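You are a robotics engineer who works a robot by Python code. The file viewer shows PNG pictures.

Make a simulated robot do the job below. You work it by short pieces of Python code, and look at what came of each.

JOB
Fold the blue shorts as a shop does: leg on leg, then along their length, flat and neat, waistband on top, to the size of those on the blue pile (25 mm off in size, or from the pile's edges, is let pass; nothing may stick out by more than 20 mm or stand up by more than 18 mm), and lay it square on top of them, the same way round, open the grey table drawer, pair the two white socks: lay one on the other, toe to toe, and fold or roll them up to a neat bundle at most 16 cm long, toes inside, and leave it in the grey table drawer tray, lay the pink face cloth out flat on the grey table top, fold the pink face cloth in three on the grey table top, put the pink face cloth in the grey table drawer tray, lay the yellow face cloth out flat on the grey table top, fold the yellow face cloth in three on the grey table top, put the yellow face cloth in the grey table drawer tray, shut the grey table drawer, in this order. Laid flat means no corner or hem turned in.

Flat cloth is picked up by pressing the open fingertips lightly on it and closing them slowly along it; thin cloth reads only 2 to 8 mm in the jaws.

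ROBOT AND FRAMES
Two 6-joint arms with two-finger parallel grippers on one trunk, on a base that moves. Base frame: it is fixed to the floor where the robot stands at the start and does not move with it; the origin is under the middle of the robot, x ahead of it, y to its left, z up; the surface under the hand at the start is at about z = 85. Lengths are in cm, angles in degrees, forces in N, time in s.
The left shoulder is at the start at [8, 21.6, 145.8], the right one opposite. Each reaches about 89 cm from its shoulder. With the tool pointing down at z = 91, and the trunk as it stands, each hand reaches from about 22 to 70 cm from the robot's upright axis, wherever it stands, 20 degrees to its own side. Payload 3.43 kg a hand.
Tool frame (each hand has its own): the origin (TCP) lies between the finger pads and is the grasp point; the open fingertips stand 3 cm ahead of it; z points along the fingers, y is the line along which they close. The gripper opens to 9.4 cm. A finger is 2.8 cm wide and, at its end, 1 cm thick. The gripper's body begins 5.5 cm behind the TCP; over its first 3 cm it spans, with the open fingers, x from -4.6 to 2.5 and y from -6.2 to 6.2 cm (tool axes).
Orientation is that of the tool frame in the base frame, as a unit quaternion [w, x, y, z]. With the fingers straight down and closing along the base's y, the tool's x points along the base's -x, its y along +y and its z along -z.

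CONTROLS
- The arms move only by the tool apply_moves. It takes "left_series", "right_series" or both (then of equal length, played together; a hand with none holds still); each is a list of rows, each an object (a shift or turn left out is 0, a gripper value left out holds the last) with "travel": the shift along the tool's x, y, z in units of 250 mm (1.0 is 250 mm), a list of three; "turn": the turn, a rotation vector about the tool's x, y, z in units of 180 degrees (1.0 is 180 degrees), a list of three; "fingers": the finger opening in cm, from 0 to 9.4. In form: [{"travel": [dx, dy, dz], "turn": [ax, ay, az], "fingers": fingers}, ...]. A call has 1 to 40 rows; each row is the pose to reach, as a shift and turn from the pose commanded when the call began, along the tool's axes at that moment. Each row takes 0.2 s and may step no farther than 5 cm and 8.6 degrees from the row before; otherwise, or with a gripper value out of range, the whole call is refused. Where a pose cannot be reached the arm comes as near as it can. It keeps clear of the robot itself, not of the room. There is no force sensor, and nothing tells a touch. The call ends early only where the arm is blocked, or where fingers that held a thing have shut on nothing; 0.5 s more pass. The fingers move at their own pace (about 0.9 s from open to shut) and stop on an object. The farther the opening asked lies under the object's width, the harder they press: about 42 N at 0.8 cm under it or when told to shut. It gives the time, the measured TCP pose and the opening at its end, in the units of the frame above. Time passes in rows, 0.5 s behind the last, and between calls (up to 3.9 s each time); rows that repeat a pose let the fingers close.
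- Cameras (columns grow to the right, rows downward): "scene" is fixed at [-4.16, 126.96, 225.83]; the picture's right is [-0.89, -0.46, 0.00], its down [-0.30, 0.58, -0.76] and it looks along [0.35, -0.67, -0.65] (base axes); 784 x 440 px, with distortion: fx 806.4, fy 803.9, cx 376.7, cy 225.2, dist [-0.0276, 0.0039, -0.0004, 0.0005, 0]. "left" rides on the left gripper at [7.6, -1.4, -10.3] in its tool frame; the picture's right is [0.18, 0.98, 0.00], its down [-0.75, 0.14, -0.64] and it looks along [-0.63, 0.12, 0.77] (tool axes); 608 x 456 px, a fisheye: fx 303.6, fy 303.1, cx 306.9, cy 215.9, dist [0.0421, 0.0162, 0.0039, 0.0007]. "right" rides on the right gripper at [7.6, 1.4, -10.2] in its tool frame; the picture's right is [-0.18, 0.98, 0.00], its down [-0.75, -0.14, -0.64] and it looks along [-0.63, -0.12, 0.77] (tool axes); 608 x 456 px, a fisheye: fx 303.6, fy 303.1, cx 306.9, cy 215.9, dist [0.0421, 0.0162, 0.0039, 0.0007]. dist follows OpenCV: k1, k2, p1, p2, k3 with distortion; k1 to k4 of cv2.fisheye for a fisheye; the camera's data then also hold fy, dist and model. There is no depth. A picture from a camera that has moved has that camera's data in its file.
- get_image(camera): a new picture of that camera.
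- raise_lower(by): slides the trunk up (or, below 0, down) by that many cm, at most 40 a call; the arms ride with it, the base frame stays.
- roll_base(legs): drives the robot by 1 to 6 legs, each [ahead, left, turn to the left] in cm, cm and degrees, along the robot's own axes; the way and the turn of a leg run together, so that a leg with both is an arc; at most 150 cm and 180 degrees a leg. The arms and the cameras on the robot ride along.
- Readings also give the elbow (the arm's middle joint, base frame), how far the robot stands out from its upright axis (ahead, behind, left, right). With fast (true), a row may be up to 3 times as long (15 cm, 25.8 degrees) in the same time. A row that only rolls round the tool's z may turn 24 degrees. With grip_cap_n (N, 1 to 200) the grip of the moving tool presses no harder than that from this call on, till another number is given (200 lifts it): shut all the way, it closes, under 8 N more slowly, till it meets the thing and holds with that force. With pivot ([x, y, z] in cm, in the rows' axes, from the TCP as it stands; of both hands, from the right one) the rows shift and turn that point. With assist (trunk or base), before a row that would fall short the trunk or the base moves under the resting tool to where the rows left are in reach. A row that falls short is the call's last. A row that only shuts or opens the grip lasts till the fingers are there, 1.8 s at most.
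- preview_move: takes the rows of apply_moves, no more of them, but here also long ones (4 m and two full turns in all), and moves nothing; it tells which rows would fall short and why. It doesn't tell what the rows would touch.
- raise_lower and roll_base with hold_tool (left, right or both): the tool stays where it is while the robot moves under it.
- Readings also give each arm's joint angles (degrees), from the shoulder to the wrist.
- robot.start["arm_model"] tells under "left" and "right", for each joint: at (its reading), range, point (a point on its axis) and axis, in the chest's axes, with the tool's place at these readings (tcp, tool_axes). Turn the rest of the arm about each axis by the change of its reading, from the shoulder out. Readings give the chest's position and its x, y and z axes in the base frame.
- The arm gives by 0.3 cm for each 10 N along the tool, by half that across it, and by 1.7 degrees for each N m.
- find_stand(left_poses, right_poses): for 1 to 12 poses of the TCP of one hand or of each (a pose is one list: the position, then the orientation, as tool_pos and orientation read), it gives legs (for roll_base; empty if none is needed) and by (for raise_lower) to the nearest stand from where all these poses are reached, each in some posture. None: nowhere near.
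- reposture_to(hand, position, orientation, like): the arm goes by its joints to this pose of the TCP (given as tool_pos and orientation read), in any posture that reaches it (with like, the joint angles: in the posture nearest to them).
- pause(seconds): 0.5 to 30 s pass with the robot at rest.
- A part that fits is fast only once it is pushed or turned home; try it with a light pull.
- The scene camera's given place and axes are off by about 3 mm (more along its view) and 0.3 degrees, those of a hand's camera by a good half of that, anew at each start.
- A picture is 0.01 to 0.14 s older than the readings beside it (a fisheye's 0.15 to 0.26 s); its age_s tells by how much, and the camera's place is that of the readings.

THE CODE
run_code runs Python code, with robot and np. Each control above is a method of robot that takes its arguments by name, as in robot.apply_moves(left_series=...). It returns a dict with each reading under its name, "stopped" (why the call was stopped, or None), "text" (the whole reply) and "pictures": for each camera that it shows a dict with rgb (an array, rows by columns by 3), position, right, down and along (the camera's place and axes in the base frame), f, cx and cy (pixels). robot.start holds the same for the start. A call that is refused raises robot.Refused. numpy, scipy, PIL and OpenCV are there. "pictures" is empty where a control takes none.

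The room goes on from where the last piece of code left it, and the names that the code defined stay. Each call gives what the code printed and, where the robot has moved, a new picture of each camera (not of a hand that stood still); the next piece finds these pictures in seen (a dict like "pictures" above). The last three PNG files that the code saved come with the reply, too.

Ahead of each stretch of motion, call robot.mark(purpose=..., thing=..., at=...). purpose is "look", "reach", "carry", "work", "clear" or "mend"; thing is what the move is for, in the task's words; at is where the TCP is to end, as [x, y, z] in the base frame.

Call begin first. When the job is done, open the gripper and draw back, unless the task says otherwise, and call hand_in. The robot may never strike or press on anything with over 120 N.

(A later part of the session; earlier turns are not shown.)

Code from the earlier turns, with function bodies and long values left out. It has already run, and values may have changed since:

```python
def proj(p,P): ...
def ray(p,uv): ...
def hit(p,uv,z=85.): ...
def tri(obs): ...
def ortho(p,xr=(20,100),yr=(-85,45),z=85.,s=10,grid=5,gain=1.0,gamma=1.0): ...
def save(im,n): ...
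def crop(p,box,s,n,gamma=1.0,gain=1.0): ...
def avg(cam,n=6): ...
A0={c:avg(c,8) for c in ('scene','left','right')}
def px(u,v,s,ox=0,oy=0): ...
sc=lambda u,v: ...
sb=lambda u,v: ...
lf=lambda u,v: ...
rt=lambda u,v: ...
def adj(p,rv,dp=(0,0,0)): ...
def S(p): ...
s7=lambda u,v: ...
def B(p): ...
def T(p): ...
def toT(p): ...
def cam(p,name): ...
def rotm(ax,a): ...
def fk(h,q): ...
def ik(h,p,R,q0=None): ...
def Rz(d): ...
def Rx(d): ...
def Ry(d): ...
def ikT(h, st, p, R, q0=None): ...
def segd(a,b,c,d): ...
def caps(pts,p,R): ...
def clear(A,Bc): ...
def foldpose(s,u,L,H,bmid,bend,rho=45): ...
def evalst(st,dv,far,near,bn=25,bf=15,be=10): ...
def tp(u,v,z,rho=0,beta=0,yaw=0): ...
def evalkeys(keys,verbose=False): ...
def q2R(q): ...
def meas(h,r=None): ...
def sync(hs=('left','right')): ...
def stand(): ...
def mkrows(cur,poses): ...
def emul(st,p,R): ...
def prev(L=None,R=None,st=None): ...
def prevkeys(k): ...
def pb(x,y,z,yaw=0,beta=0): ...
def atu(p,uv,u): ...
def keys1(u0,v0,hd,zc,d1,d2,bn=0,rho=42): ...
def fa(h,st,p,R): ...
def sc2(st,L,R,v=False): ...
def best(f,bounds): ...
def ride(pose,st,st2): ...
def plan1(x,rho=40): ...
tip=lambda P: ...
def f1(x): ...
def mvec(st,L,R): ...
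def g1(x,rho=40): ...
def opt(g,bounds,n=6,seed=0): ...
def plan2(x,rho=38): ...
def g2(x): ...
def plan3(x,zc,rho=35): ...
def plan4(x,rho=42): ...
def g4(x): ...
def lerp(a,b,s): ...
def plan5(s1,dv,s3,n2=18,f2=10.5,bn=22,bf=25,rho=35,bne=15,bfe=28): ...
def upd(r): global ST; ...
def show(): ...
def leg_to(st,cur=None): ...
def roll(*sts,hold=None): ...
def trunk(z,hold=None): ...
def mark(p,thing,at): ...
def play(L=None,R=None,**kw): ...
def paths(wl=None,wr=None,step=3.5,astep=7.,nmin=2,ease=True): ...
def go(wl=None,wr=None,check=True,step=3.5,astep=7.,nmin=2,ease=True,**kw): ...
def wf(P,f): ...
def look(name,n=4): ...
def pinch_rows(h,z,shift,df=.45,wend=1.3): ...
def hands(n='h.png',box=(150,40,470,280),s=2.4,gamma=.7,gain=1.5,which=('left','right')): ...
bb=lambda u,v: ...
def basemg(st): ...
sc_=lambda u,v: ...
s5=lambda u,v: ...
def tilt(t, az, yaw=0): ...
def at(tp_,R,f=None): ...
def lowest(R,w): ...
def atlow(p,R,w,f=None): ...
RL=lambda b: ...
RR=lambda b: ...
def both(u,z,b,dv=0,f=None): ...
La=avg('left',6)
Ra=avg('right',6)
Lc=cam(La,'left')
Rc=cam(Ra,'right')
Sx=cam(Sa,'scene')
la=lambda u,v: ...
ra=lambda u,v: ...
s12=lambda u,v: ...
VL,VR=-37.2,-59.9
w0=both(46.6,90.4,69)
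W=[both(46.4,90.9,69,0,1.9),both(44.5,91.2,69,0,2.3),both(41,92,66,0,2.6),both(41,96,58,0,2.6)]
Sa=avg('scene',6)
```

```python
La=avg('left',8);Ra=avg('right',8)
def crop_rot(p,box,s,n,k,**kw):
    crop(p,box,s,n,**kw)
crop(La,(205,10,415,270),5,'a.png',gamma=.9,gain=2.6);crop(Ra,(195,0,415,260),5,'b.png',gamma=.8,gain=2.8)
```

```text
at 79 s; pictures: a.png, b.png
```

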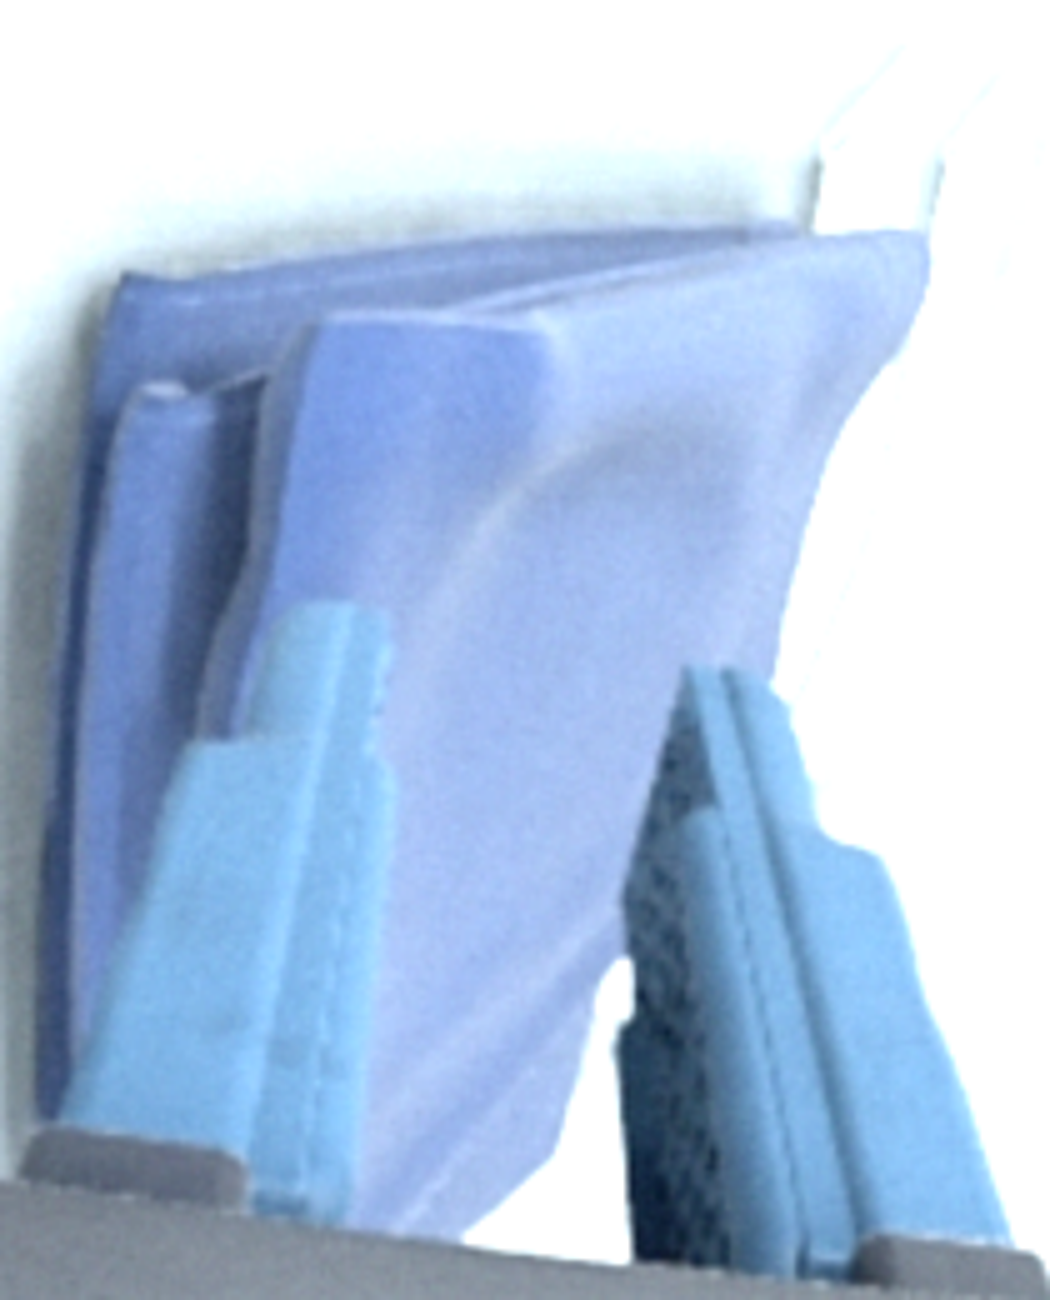

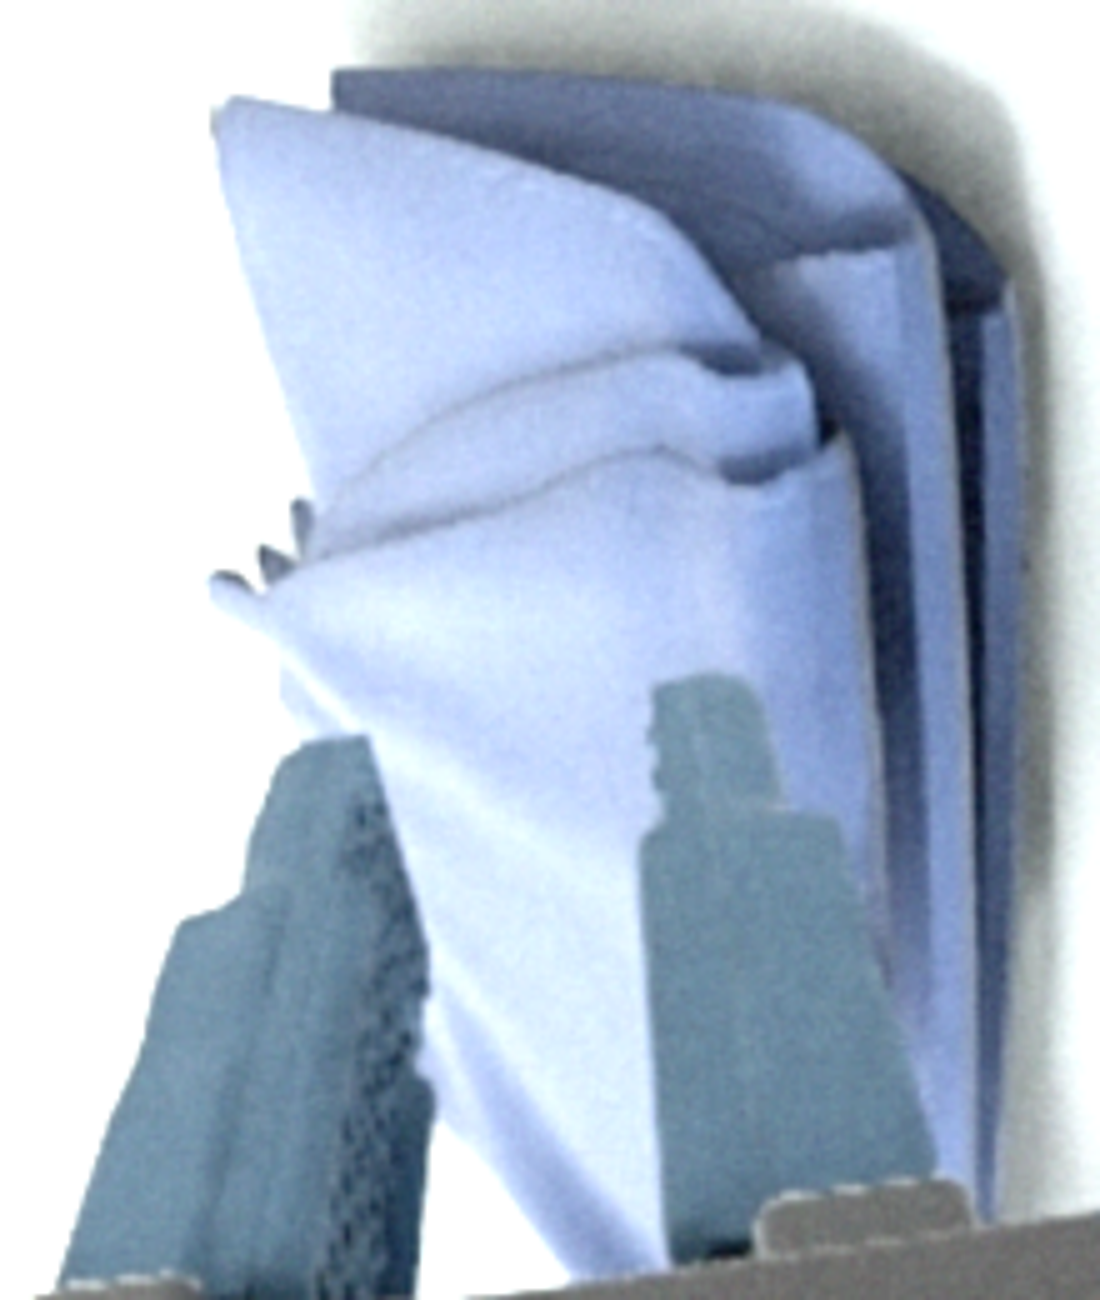

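```python
Lc=cam(La,'left');Rc=cam(Ra,'right');Sx=cam(Sa,'scene')
la=lambda u,v:px(u,v,5,205,10);ra=lambda u,v:px(u,v,5,195,0)
print('waist corner',tri([(Rc,ra(212,578)),(Sx,s7(410,232))]))
print('hem corner',tri([(Rc,ra(230,98)),(Sx,s7(692,189)),(Lc,la(555,1150))]))
print('waist fold top',tri([(Lc,la(929,262)),(Sx,s7(180,410))]))
print('crotch bump',tri([(Lc,la(545,322)),(Sx,s7(628,640))]))
print('near-left',tri([(Lc,la(325,318)),(Sx,s7(690,695))]))
print('pile near-left',tri([(Lc,la(165,385)),(Sx,s7(722,712))]))
print('notch',tri([(Rc,ra(680,352)),(Sx,s7(1015,358))]))
for uv in[(825,470),(790,590),(775,680)]:
    print([hit(Lc,la(*uv),z) for z in(87.5,88,88.5,89)])
for uv in[(260,368),(300,335),(340,300)]:
    print('S',[hit(Sx,s7(*uv),z) for z in(87.5,88,88.5,89)])
for uv in[(332,72),(283,680)]:
    print('R',[hit(Rc,ra(*uv),z) for z in(86.5,87,87.5,88)])
```

```text
waist corner (array([ 71.06, -53.84,  90.44]), [array([0.8, 0.1]), array([-0.1, -0.4])])
hem corner (array([ 65.2 , -66.64,  88.49]), [array([-0.3,  2.4]), array([-2. , -0.3]), array([-2.8,  3.5])])
waist fold top (array([ 70.42, -35.4 ,  90.81]), [array([2.7, 3.5]), array([-0.6,  2. ])])
crotch bump (array([ 48.54, -34.53,  91.1 ]), [array([-0.9, -0.9]), array([-0. , -0.3])])
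near-left (array([ 45.65, -34.68,  89.52]), [array([0.8, 0.6]), array([-0.1,  0.3])])
pile near-left (array([ 44.76, -36.08,  87.91]), [array([4.2, 2.4]), array([0.1, 1.3])])
notch (array([ 46.65, -62.45,  89.87]), [array([-0.4, -0.1]), array([-0. ,  0.1])])
[array([ 75.96, -43.36,  87.5 ]), array([ 74.31, -42.87,  88.  ]), array([ 72.67, -42.38,  88.5 ]), array([ 71.02, -41.89,  89.  ])]
[array([ 76.11, -47.81,  87.5 ]), array([ 74.45, -47.16,  88.  ]), array([ 72.8 , -46.52,  88.5 ]), array([ 71.15, -45.87,  89.  ])]
[array([ 77.6 , -51.82,  87.5 ]), array([ 75.9 , -51.03,  88.  ]), array([ 74.19, -50.25,  88.5 ]), array([ 72.49, -49.46,  89.  ])]
S [array([ 72.43, -44.85,  87.5 ]), array([ 72.06, -44.25,  88.  ]), array([ 71.69, -43.64,  88.5 ]), array([ 71.32, -43.03,  89.  ])]
S [array([ 72.48, -47.95,  87.5 ]), array([ 72.11, -47.33,  88.  ]), array([ 71.74, -46.71,  88.5 ]), array([ 71.37, -46.09,  89.  ])]
S [array([ 72.61, -51.21,  87.5 ]), array([ 72.24, -50.58,  88.  ]), array([ 71.87, -49.95,  88.5 ]), array([ 71.5 , -49.32,  89.  ])]
R [array([ 63.45, -66.93,  86.5 ]), array([ 62.32, -66.94,  87.  ]), array([ 61.19, -66.96,  87.5 ]), array([ 60.07, -66.97,  88.  ])]
R [array([ 80.89, -45.98,  86.5 ]), array([ 79.19, -46.68,  87.  ]), array([ 77.49, -47.38,  87.5 ]), array([ 75.8 , -48.07,  88.  ])]
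at 79 s; pictures: none, as the robot has not moved
```

```python
mark('work','blue shorts',[53.5,-36.2,91.5])
Lw=[at([49,-36.5,96],RL(25),8),at([53.4,-36.2,92.5],RL(0),9.4),at([53.4,-36.2,90],RL(0)),at([53.4,-36.2,88.4],RL(0))]
Rw=[at([55,-57,97],RR(25),3.5),at([67.5,-52.5,92.5],RR(0),3.5),at([67.5,-53.2,89.7],RR(0)),at([67.5,-53.8,87.6],RR(0))]
go(Lw[:2],Rw[:2],step=4,astep=8);go(Lw[2:],Rw[2:],step=1.2);show()
hands(box=(60,0,560,260),s=1.6,gain=2.4)
```

```text
Traceback (most recent call last):
  File "code53", line 5, in <module>
    go(Lw[:2],Rw[:2],step=4,astep=8);go(Lw[2:],Rw[2:],step=1.2);show()
                                     ~~^^^^^^^^^^^^^^^^^^^^^^^^
  File "code22", line 78, in go
    if 'every row is in reach' not in t: raise RuntimeError(t)
                                         ^^^^^^^^^^^^^^^^^^^^^
RuntimeError: right hand would fall short: row 4, 5, 6 (row 4: the arm is stretched; short by 1.2 cm and 0.0 degrees; the last pose is in reach with the trunk moved by -15.0 cm; with assist the robot looks for a place from which the rows are in reach)
at 82 s; pictures: scene, right, left
```

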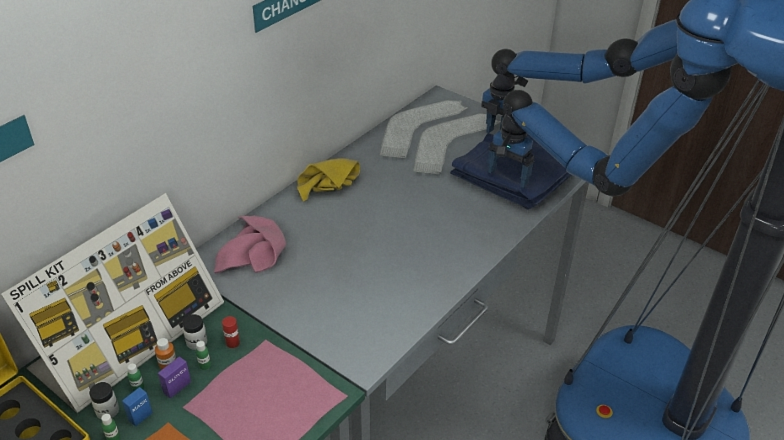

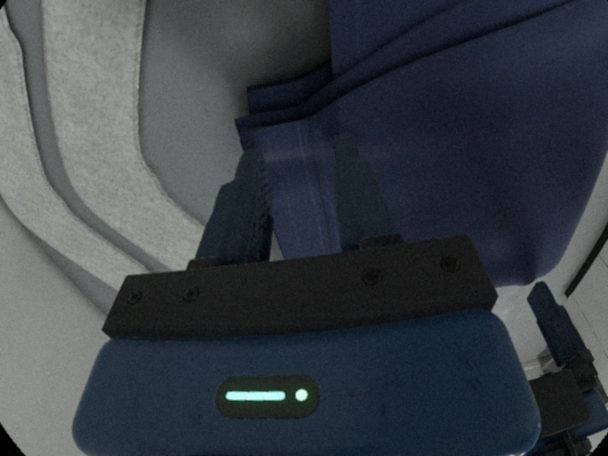

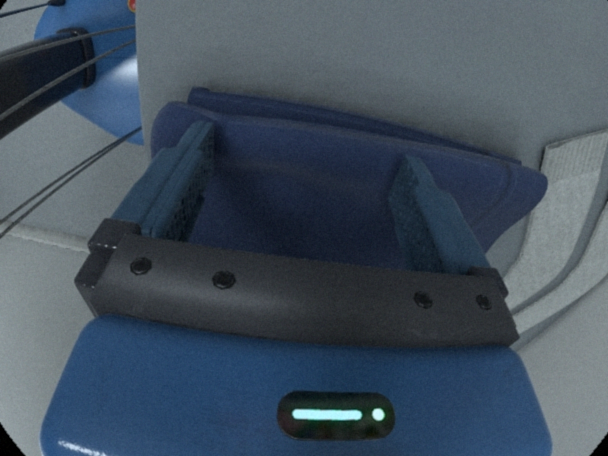

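```python
La2=avg('left',5);Ra2=avg('right',5)
crop(La2,(130,60,570,260),3.4,'a.png',gamma=.9,gain=2.8);crop(Ra2,(200,0,608,300),3.6,'b.png',gamma=.8,gain=2.8)
Rw=[at([68,-53.2,90],RR(7)),at([68,-53.8,87.9],RR(10))]
go(Lw[2:],Rw,step=1.2);show()
hands(box=(60,0,560,260),s=1.6,gain=2.4)
```

```text
stand [  1.6 -48.    0.7 146. ] t 82.9
left tip [ 53.24 -36.09  89.  ] cmd [ 53.4 -36.2  88.4] z [ 0.   -0.01 -1.  ] w 9.2 q [-12.8, 15.8, 0.0, 81.1, 0.4, -96.9, -77.8]
right tip [ 67.97 -53.3   89.21] cmd [ 68.  -53.8  87.9] z [ 0.17  0.01 -0.98] w 3.42 q [-15.7, 39.8, 0.0, 41.6, -2.5, -71.8, -73.2]
at 83 s; pictures: scene, right, left, a.png, b.png, h.png
```

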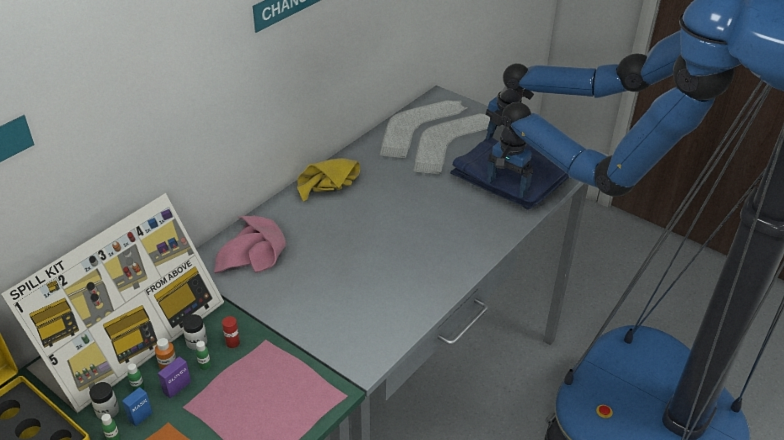

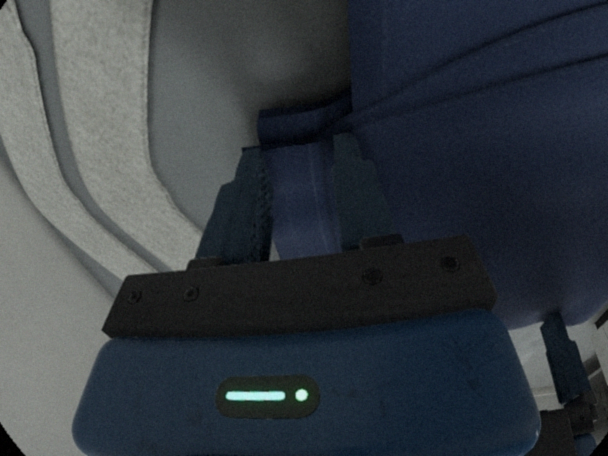

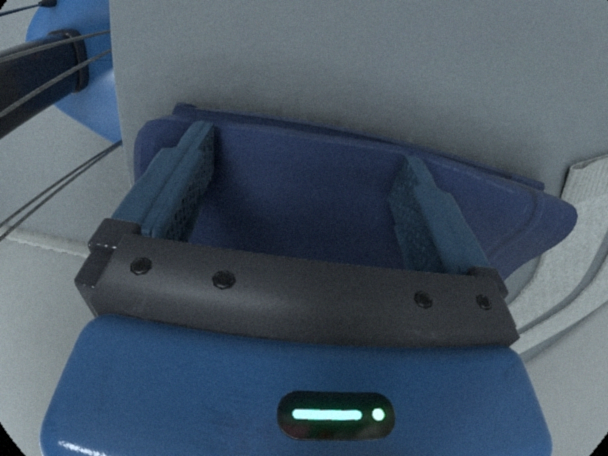

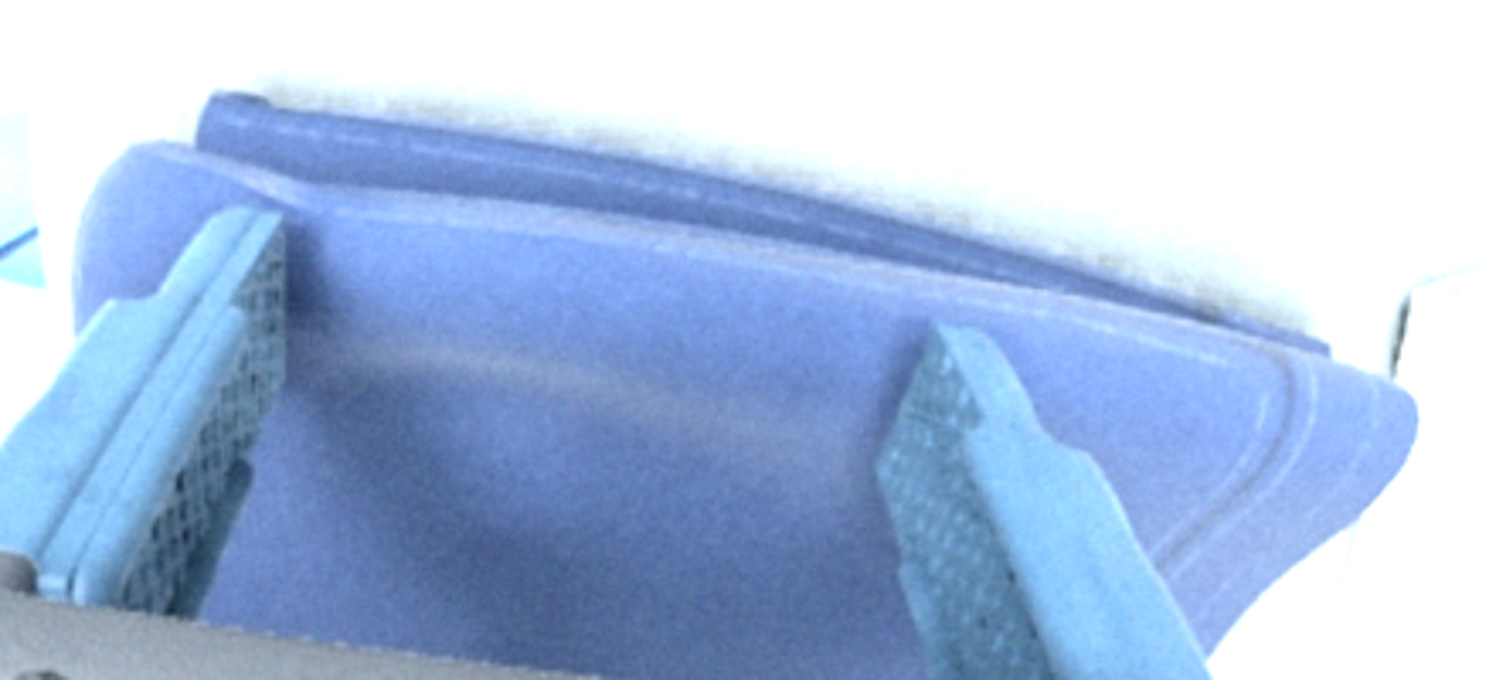

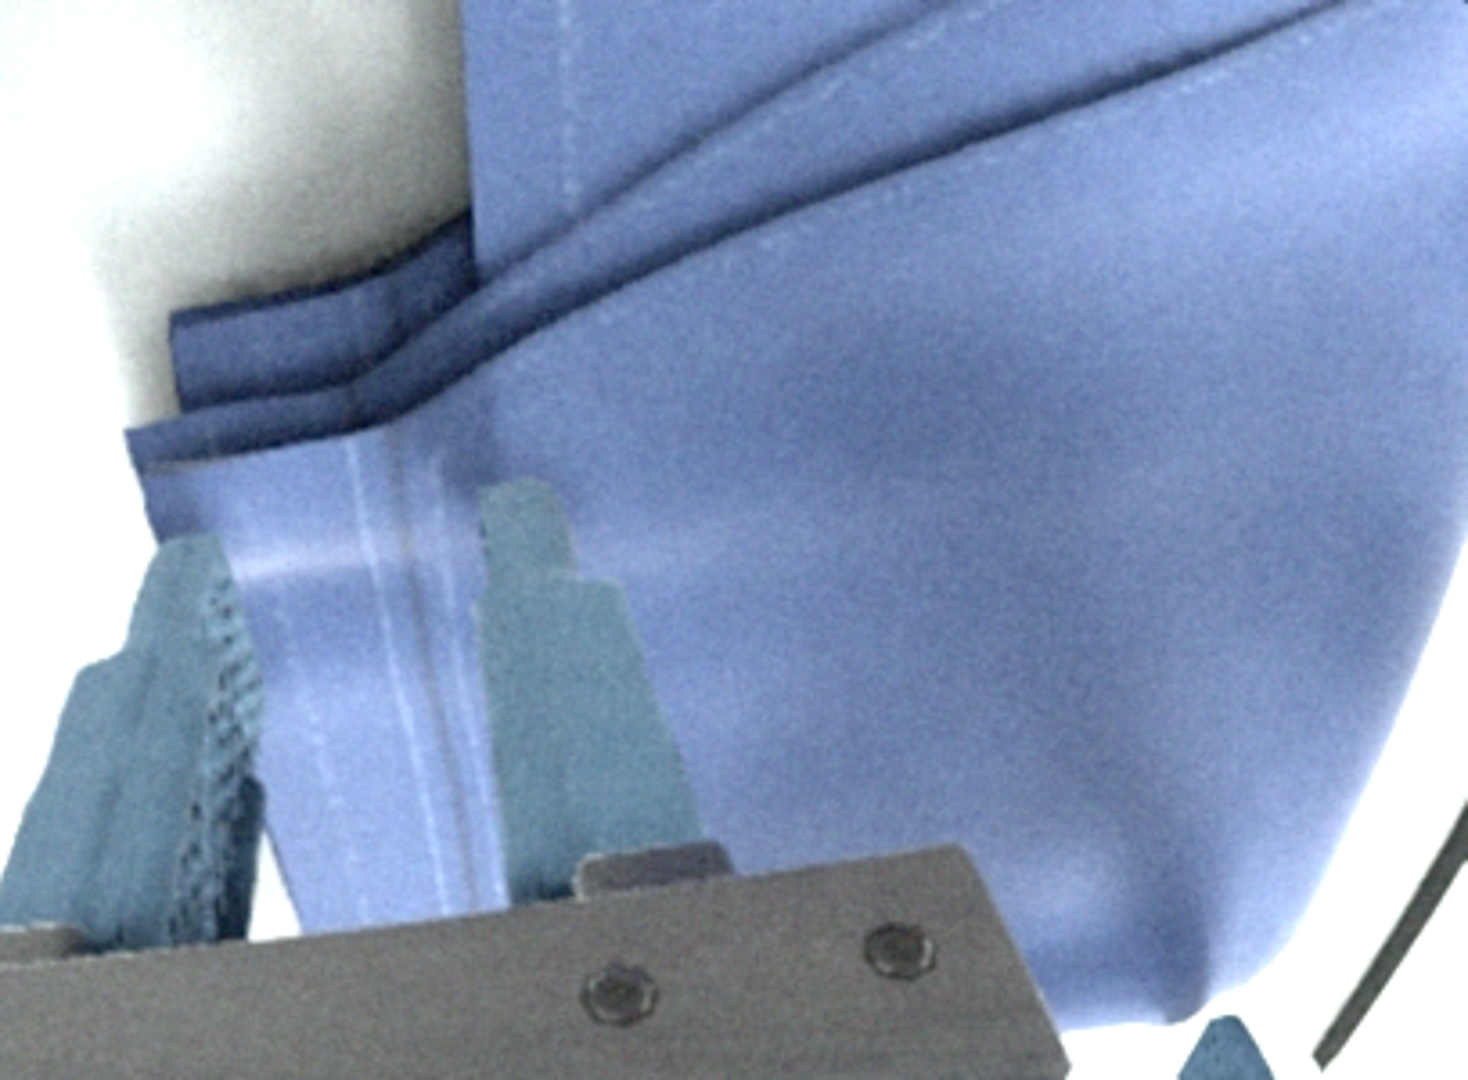

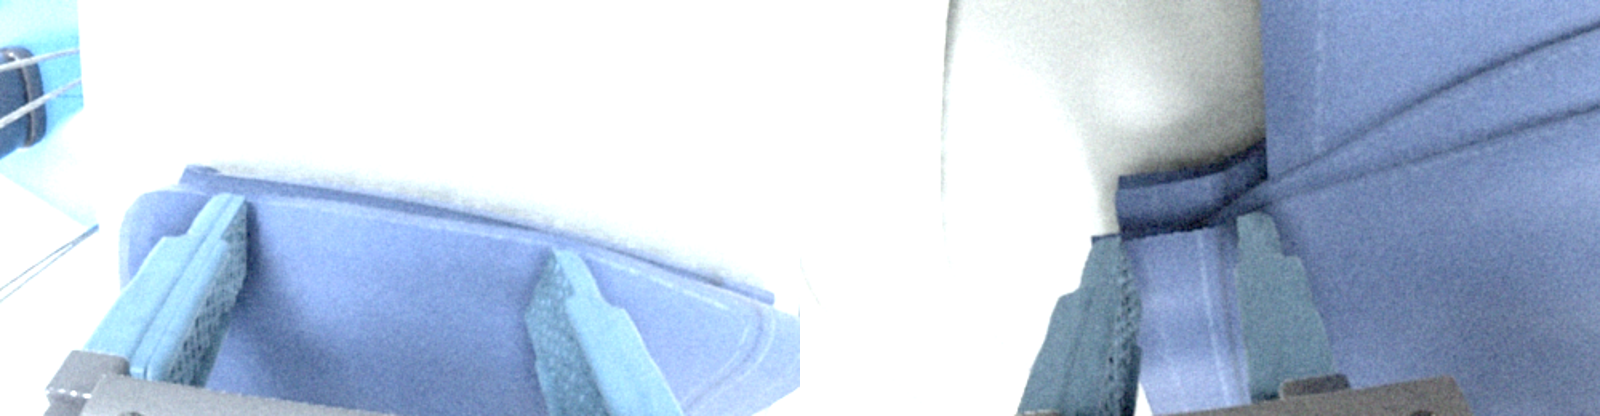

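```python
mark('work','blue shorts',[67,-36.6,91.5])
Lw=[at([53.6,-36.2,92.5],RL(0),9.4),at([62,-36.4,93.2],RL(0),6),at([67.6,-36.5,92.5],RL(3),4)]
Rw=[at([67.5,-53.5,92.5],RR(10)),at([63,-56,95],RR(15)),at([58,-59,96],RR(20))]
go(Lw,Rw,step=3)
go([at([67.6,-36.5,90],RL(3)),at([67.6,-36.5,88.3],RL(3))],None,step=1.2);show()
go([at([67.3,-36.5,93],RL(5)),at([60,-34,97],RL(18))],None,step=2.5)
La=avg('left',6);Ra=avg('right',6);Sa=avg('scene',8)
crop(La,(100,20,500,270),3.6,'a.png',gamma=.9,gain=2.8);crop(Ra,(130,0,530,270),3.6,'b.png',gamma=.8,gain=2.8);crop(Sa,(430,100,610,230),7,'c.png',gamma=.8,gain=2.4)
```

```text
stand [  1.6 -48.    0.7 146. ] t 86.2
left tip [ 67.62 -36.34  88.85] cmd [ 67.6 -36.5  88.3] z [ 0.05 -0.   -1.  ] w 3.96 q [-10.4, 44.4, 0.0, 33.2, -0.4, -74.8, -80.2]
right tip [ 57.85 -58.86  96.14] cmd [ 58. -59.  96.] z [ 0.34 -0.   -0.94] w 3.44 q [-14.3, 10.9, 0.0, 98.5, -5.1, -90.1, -76.2]
at 88 s; pictures: scene, right, left, a.png, b.png, c.png
```

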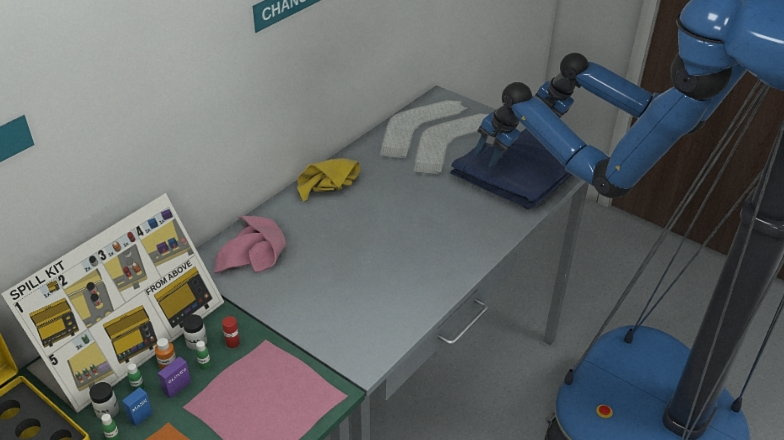

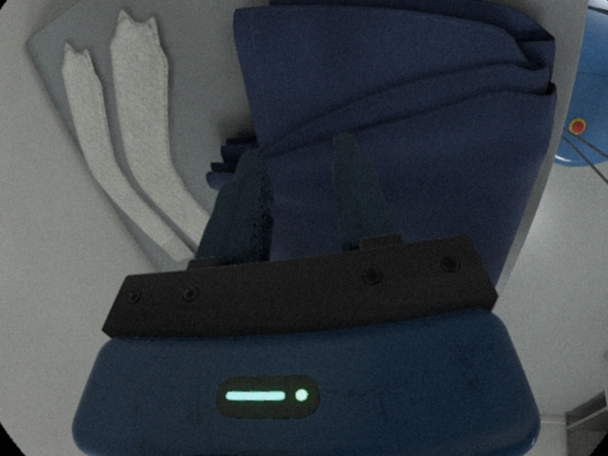

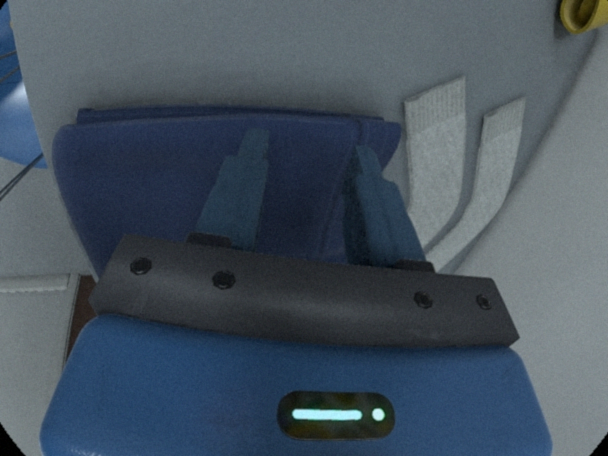

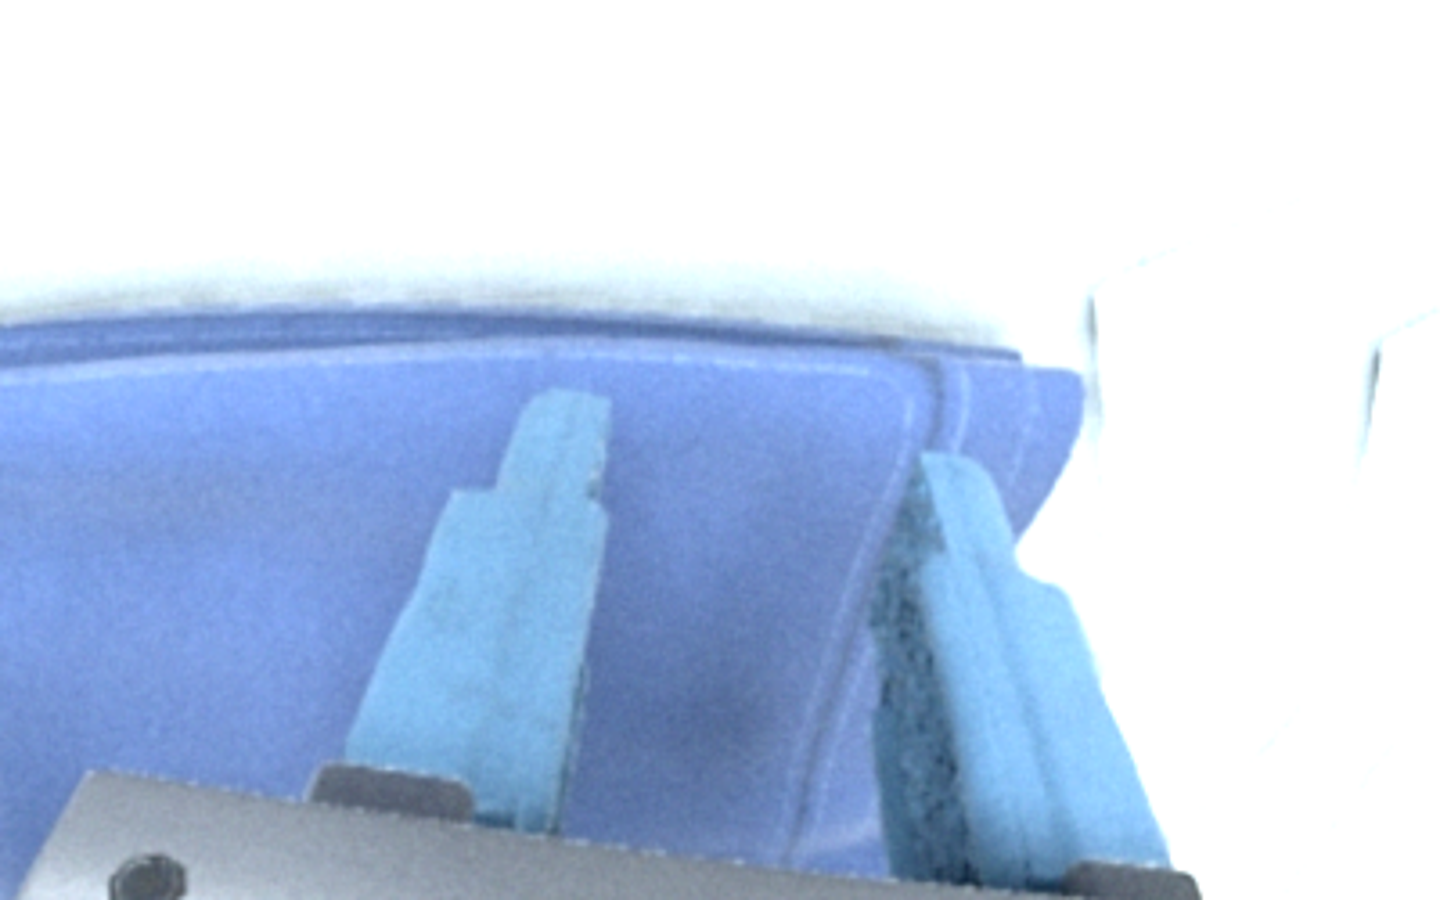

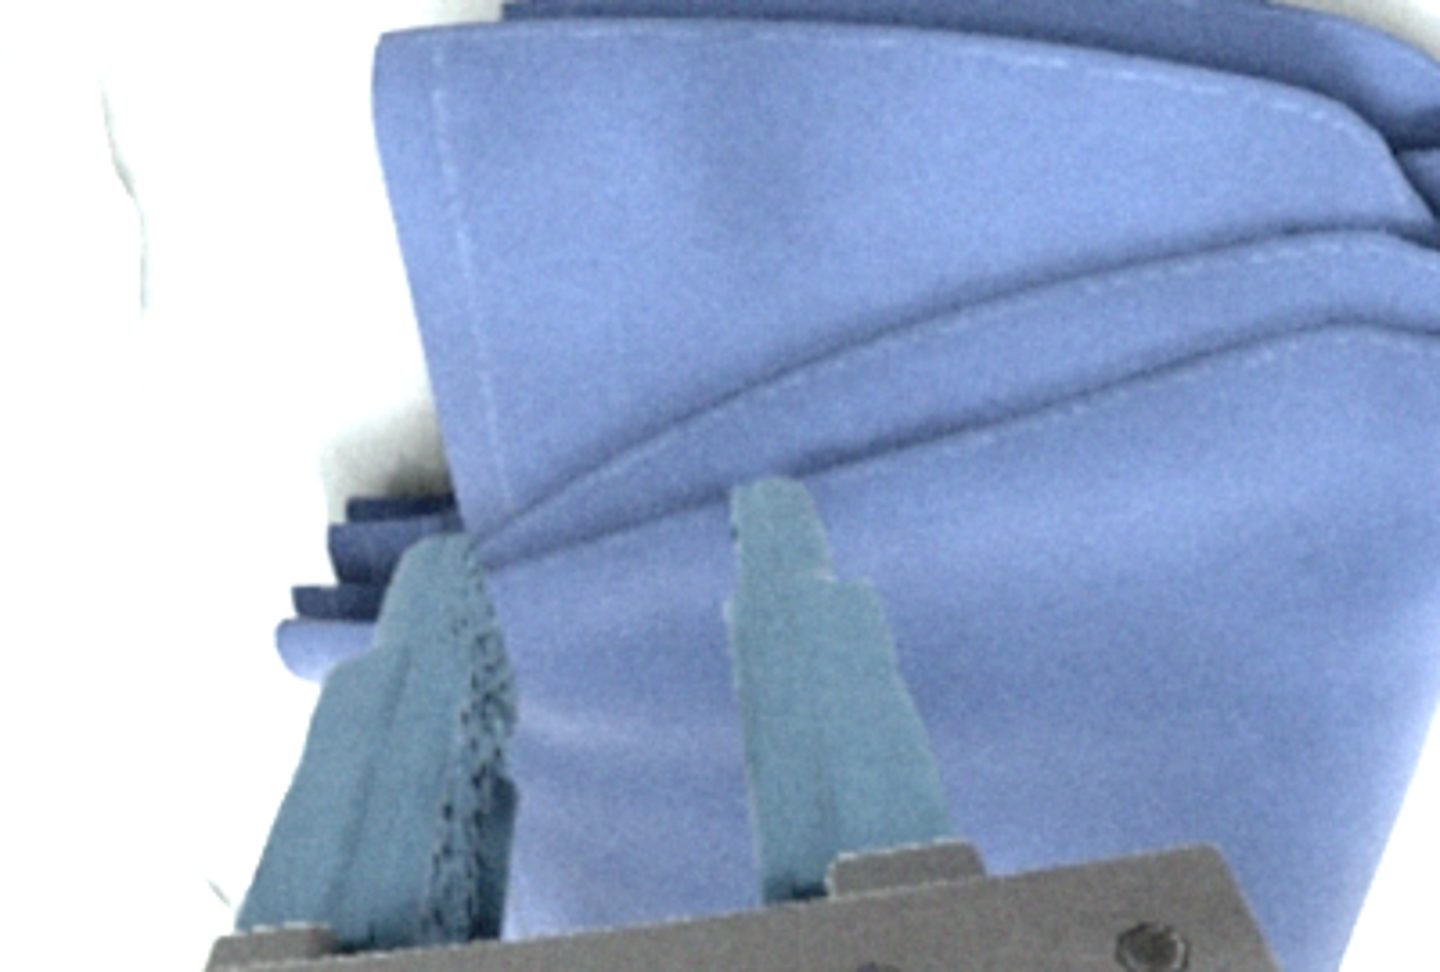

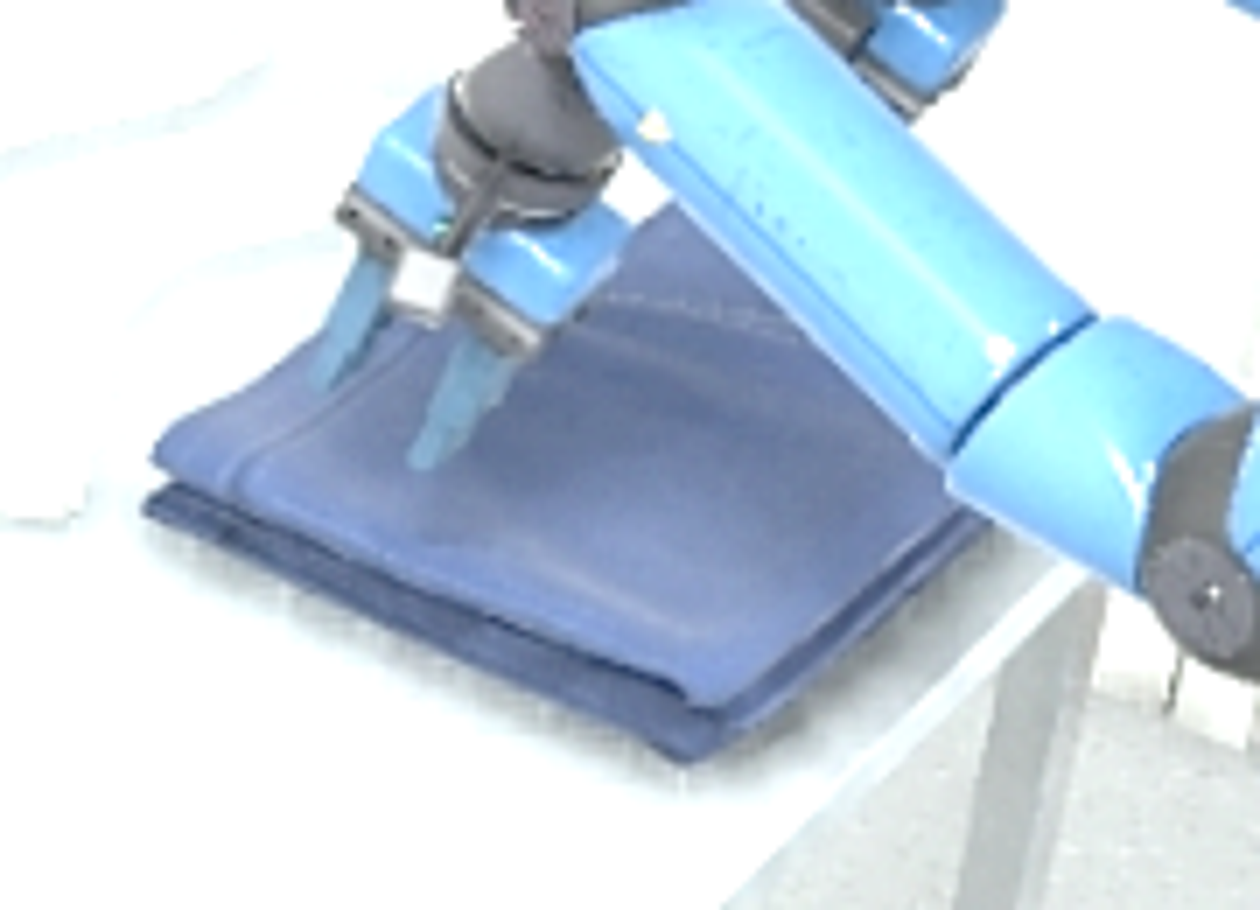

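```python
Sx=cam(Sa,'scene');crop(Sa,(370,240,540,410),7,'a.png',gamma=1.1,gain=2.4)
crop(A0['left'],(80,0,270,70),7,'b.png',gamma=1,gain=1.4)
s=stand();im=ortho(Sx,xr=(-35,55),yr=(-95,0),z=25.5,s=11,gamma=.8,gain=1.5);save(im,'c.png');print(s)
```

```text
(np.float64(1.6394803654096242), np.float64(-48.021156838745945), 0.5999999999999996, 145.96)
at 88 s; pictures: a.png, b.png, c.png
```

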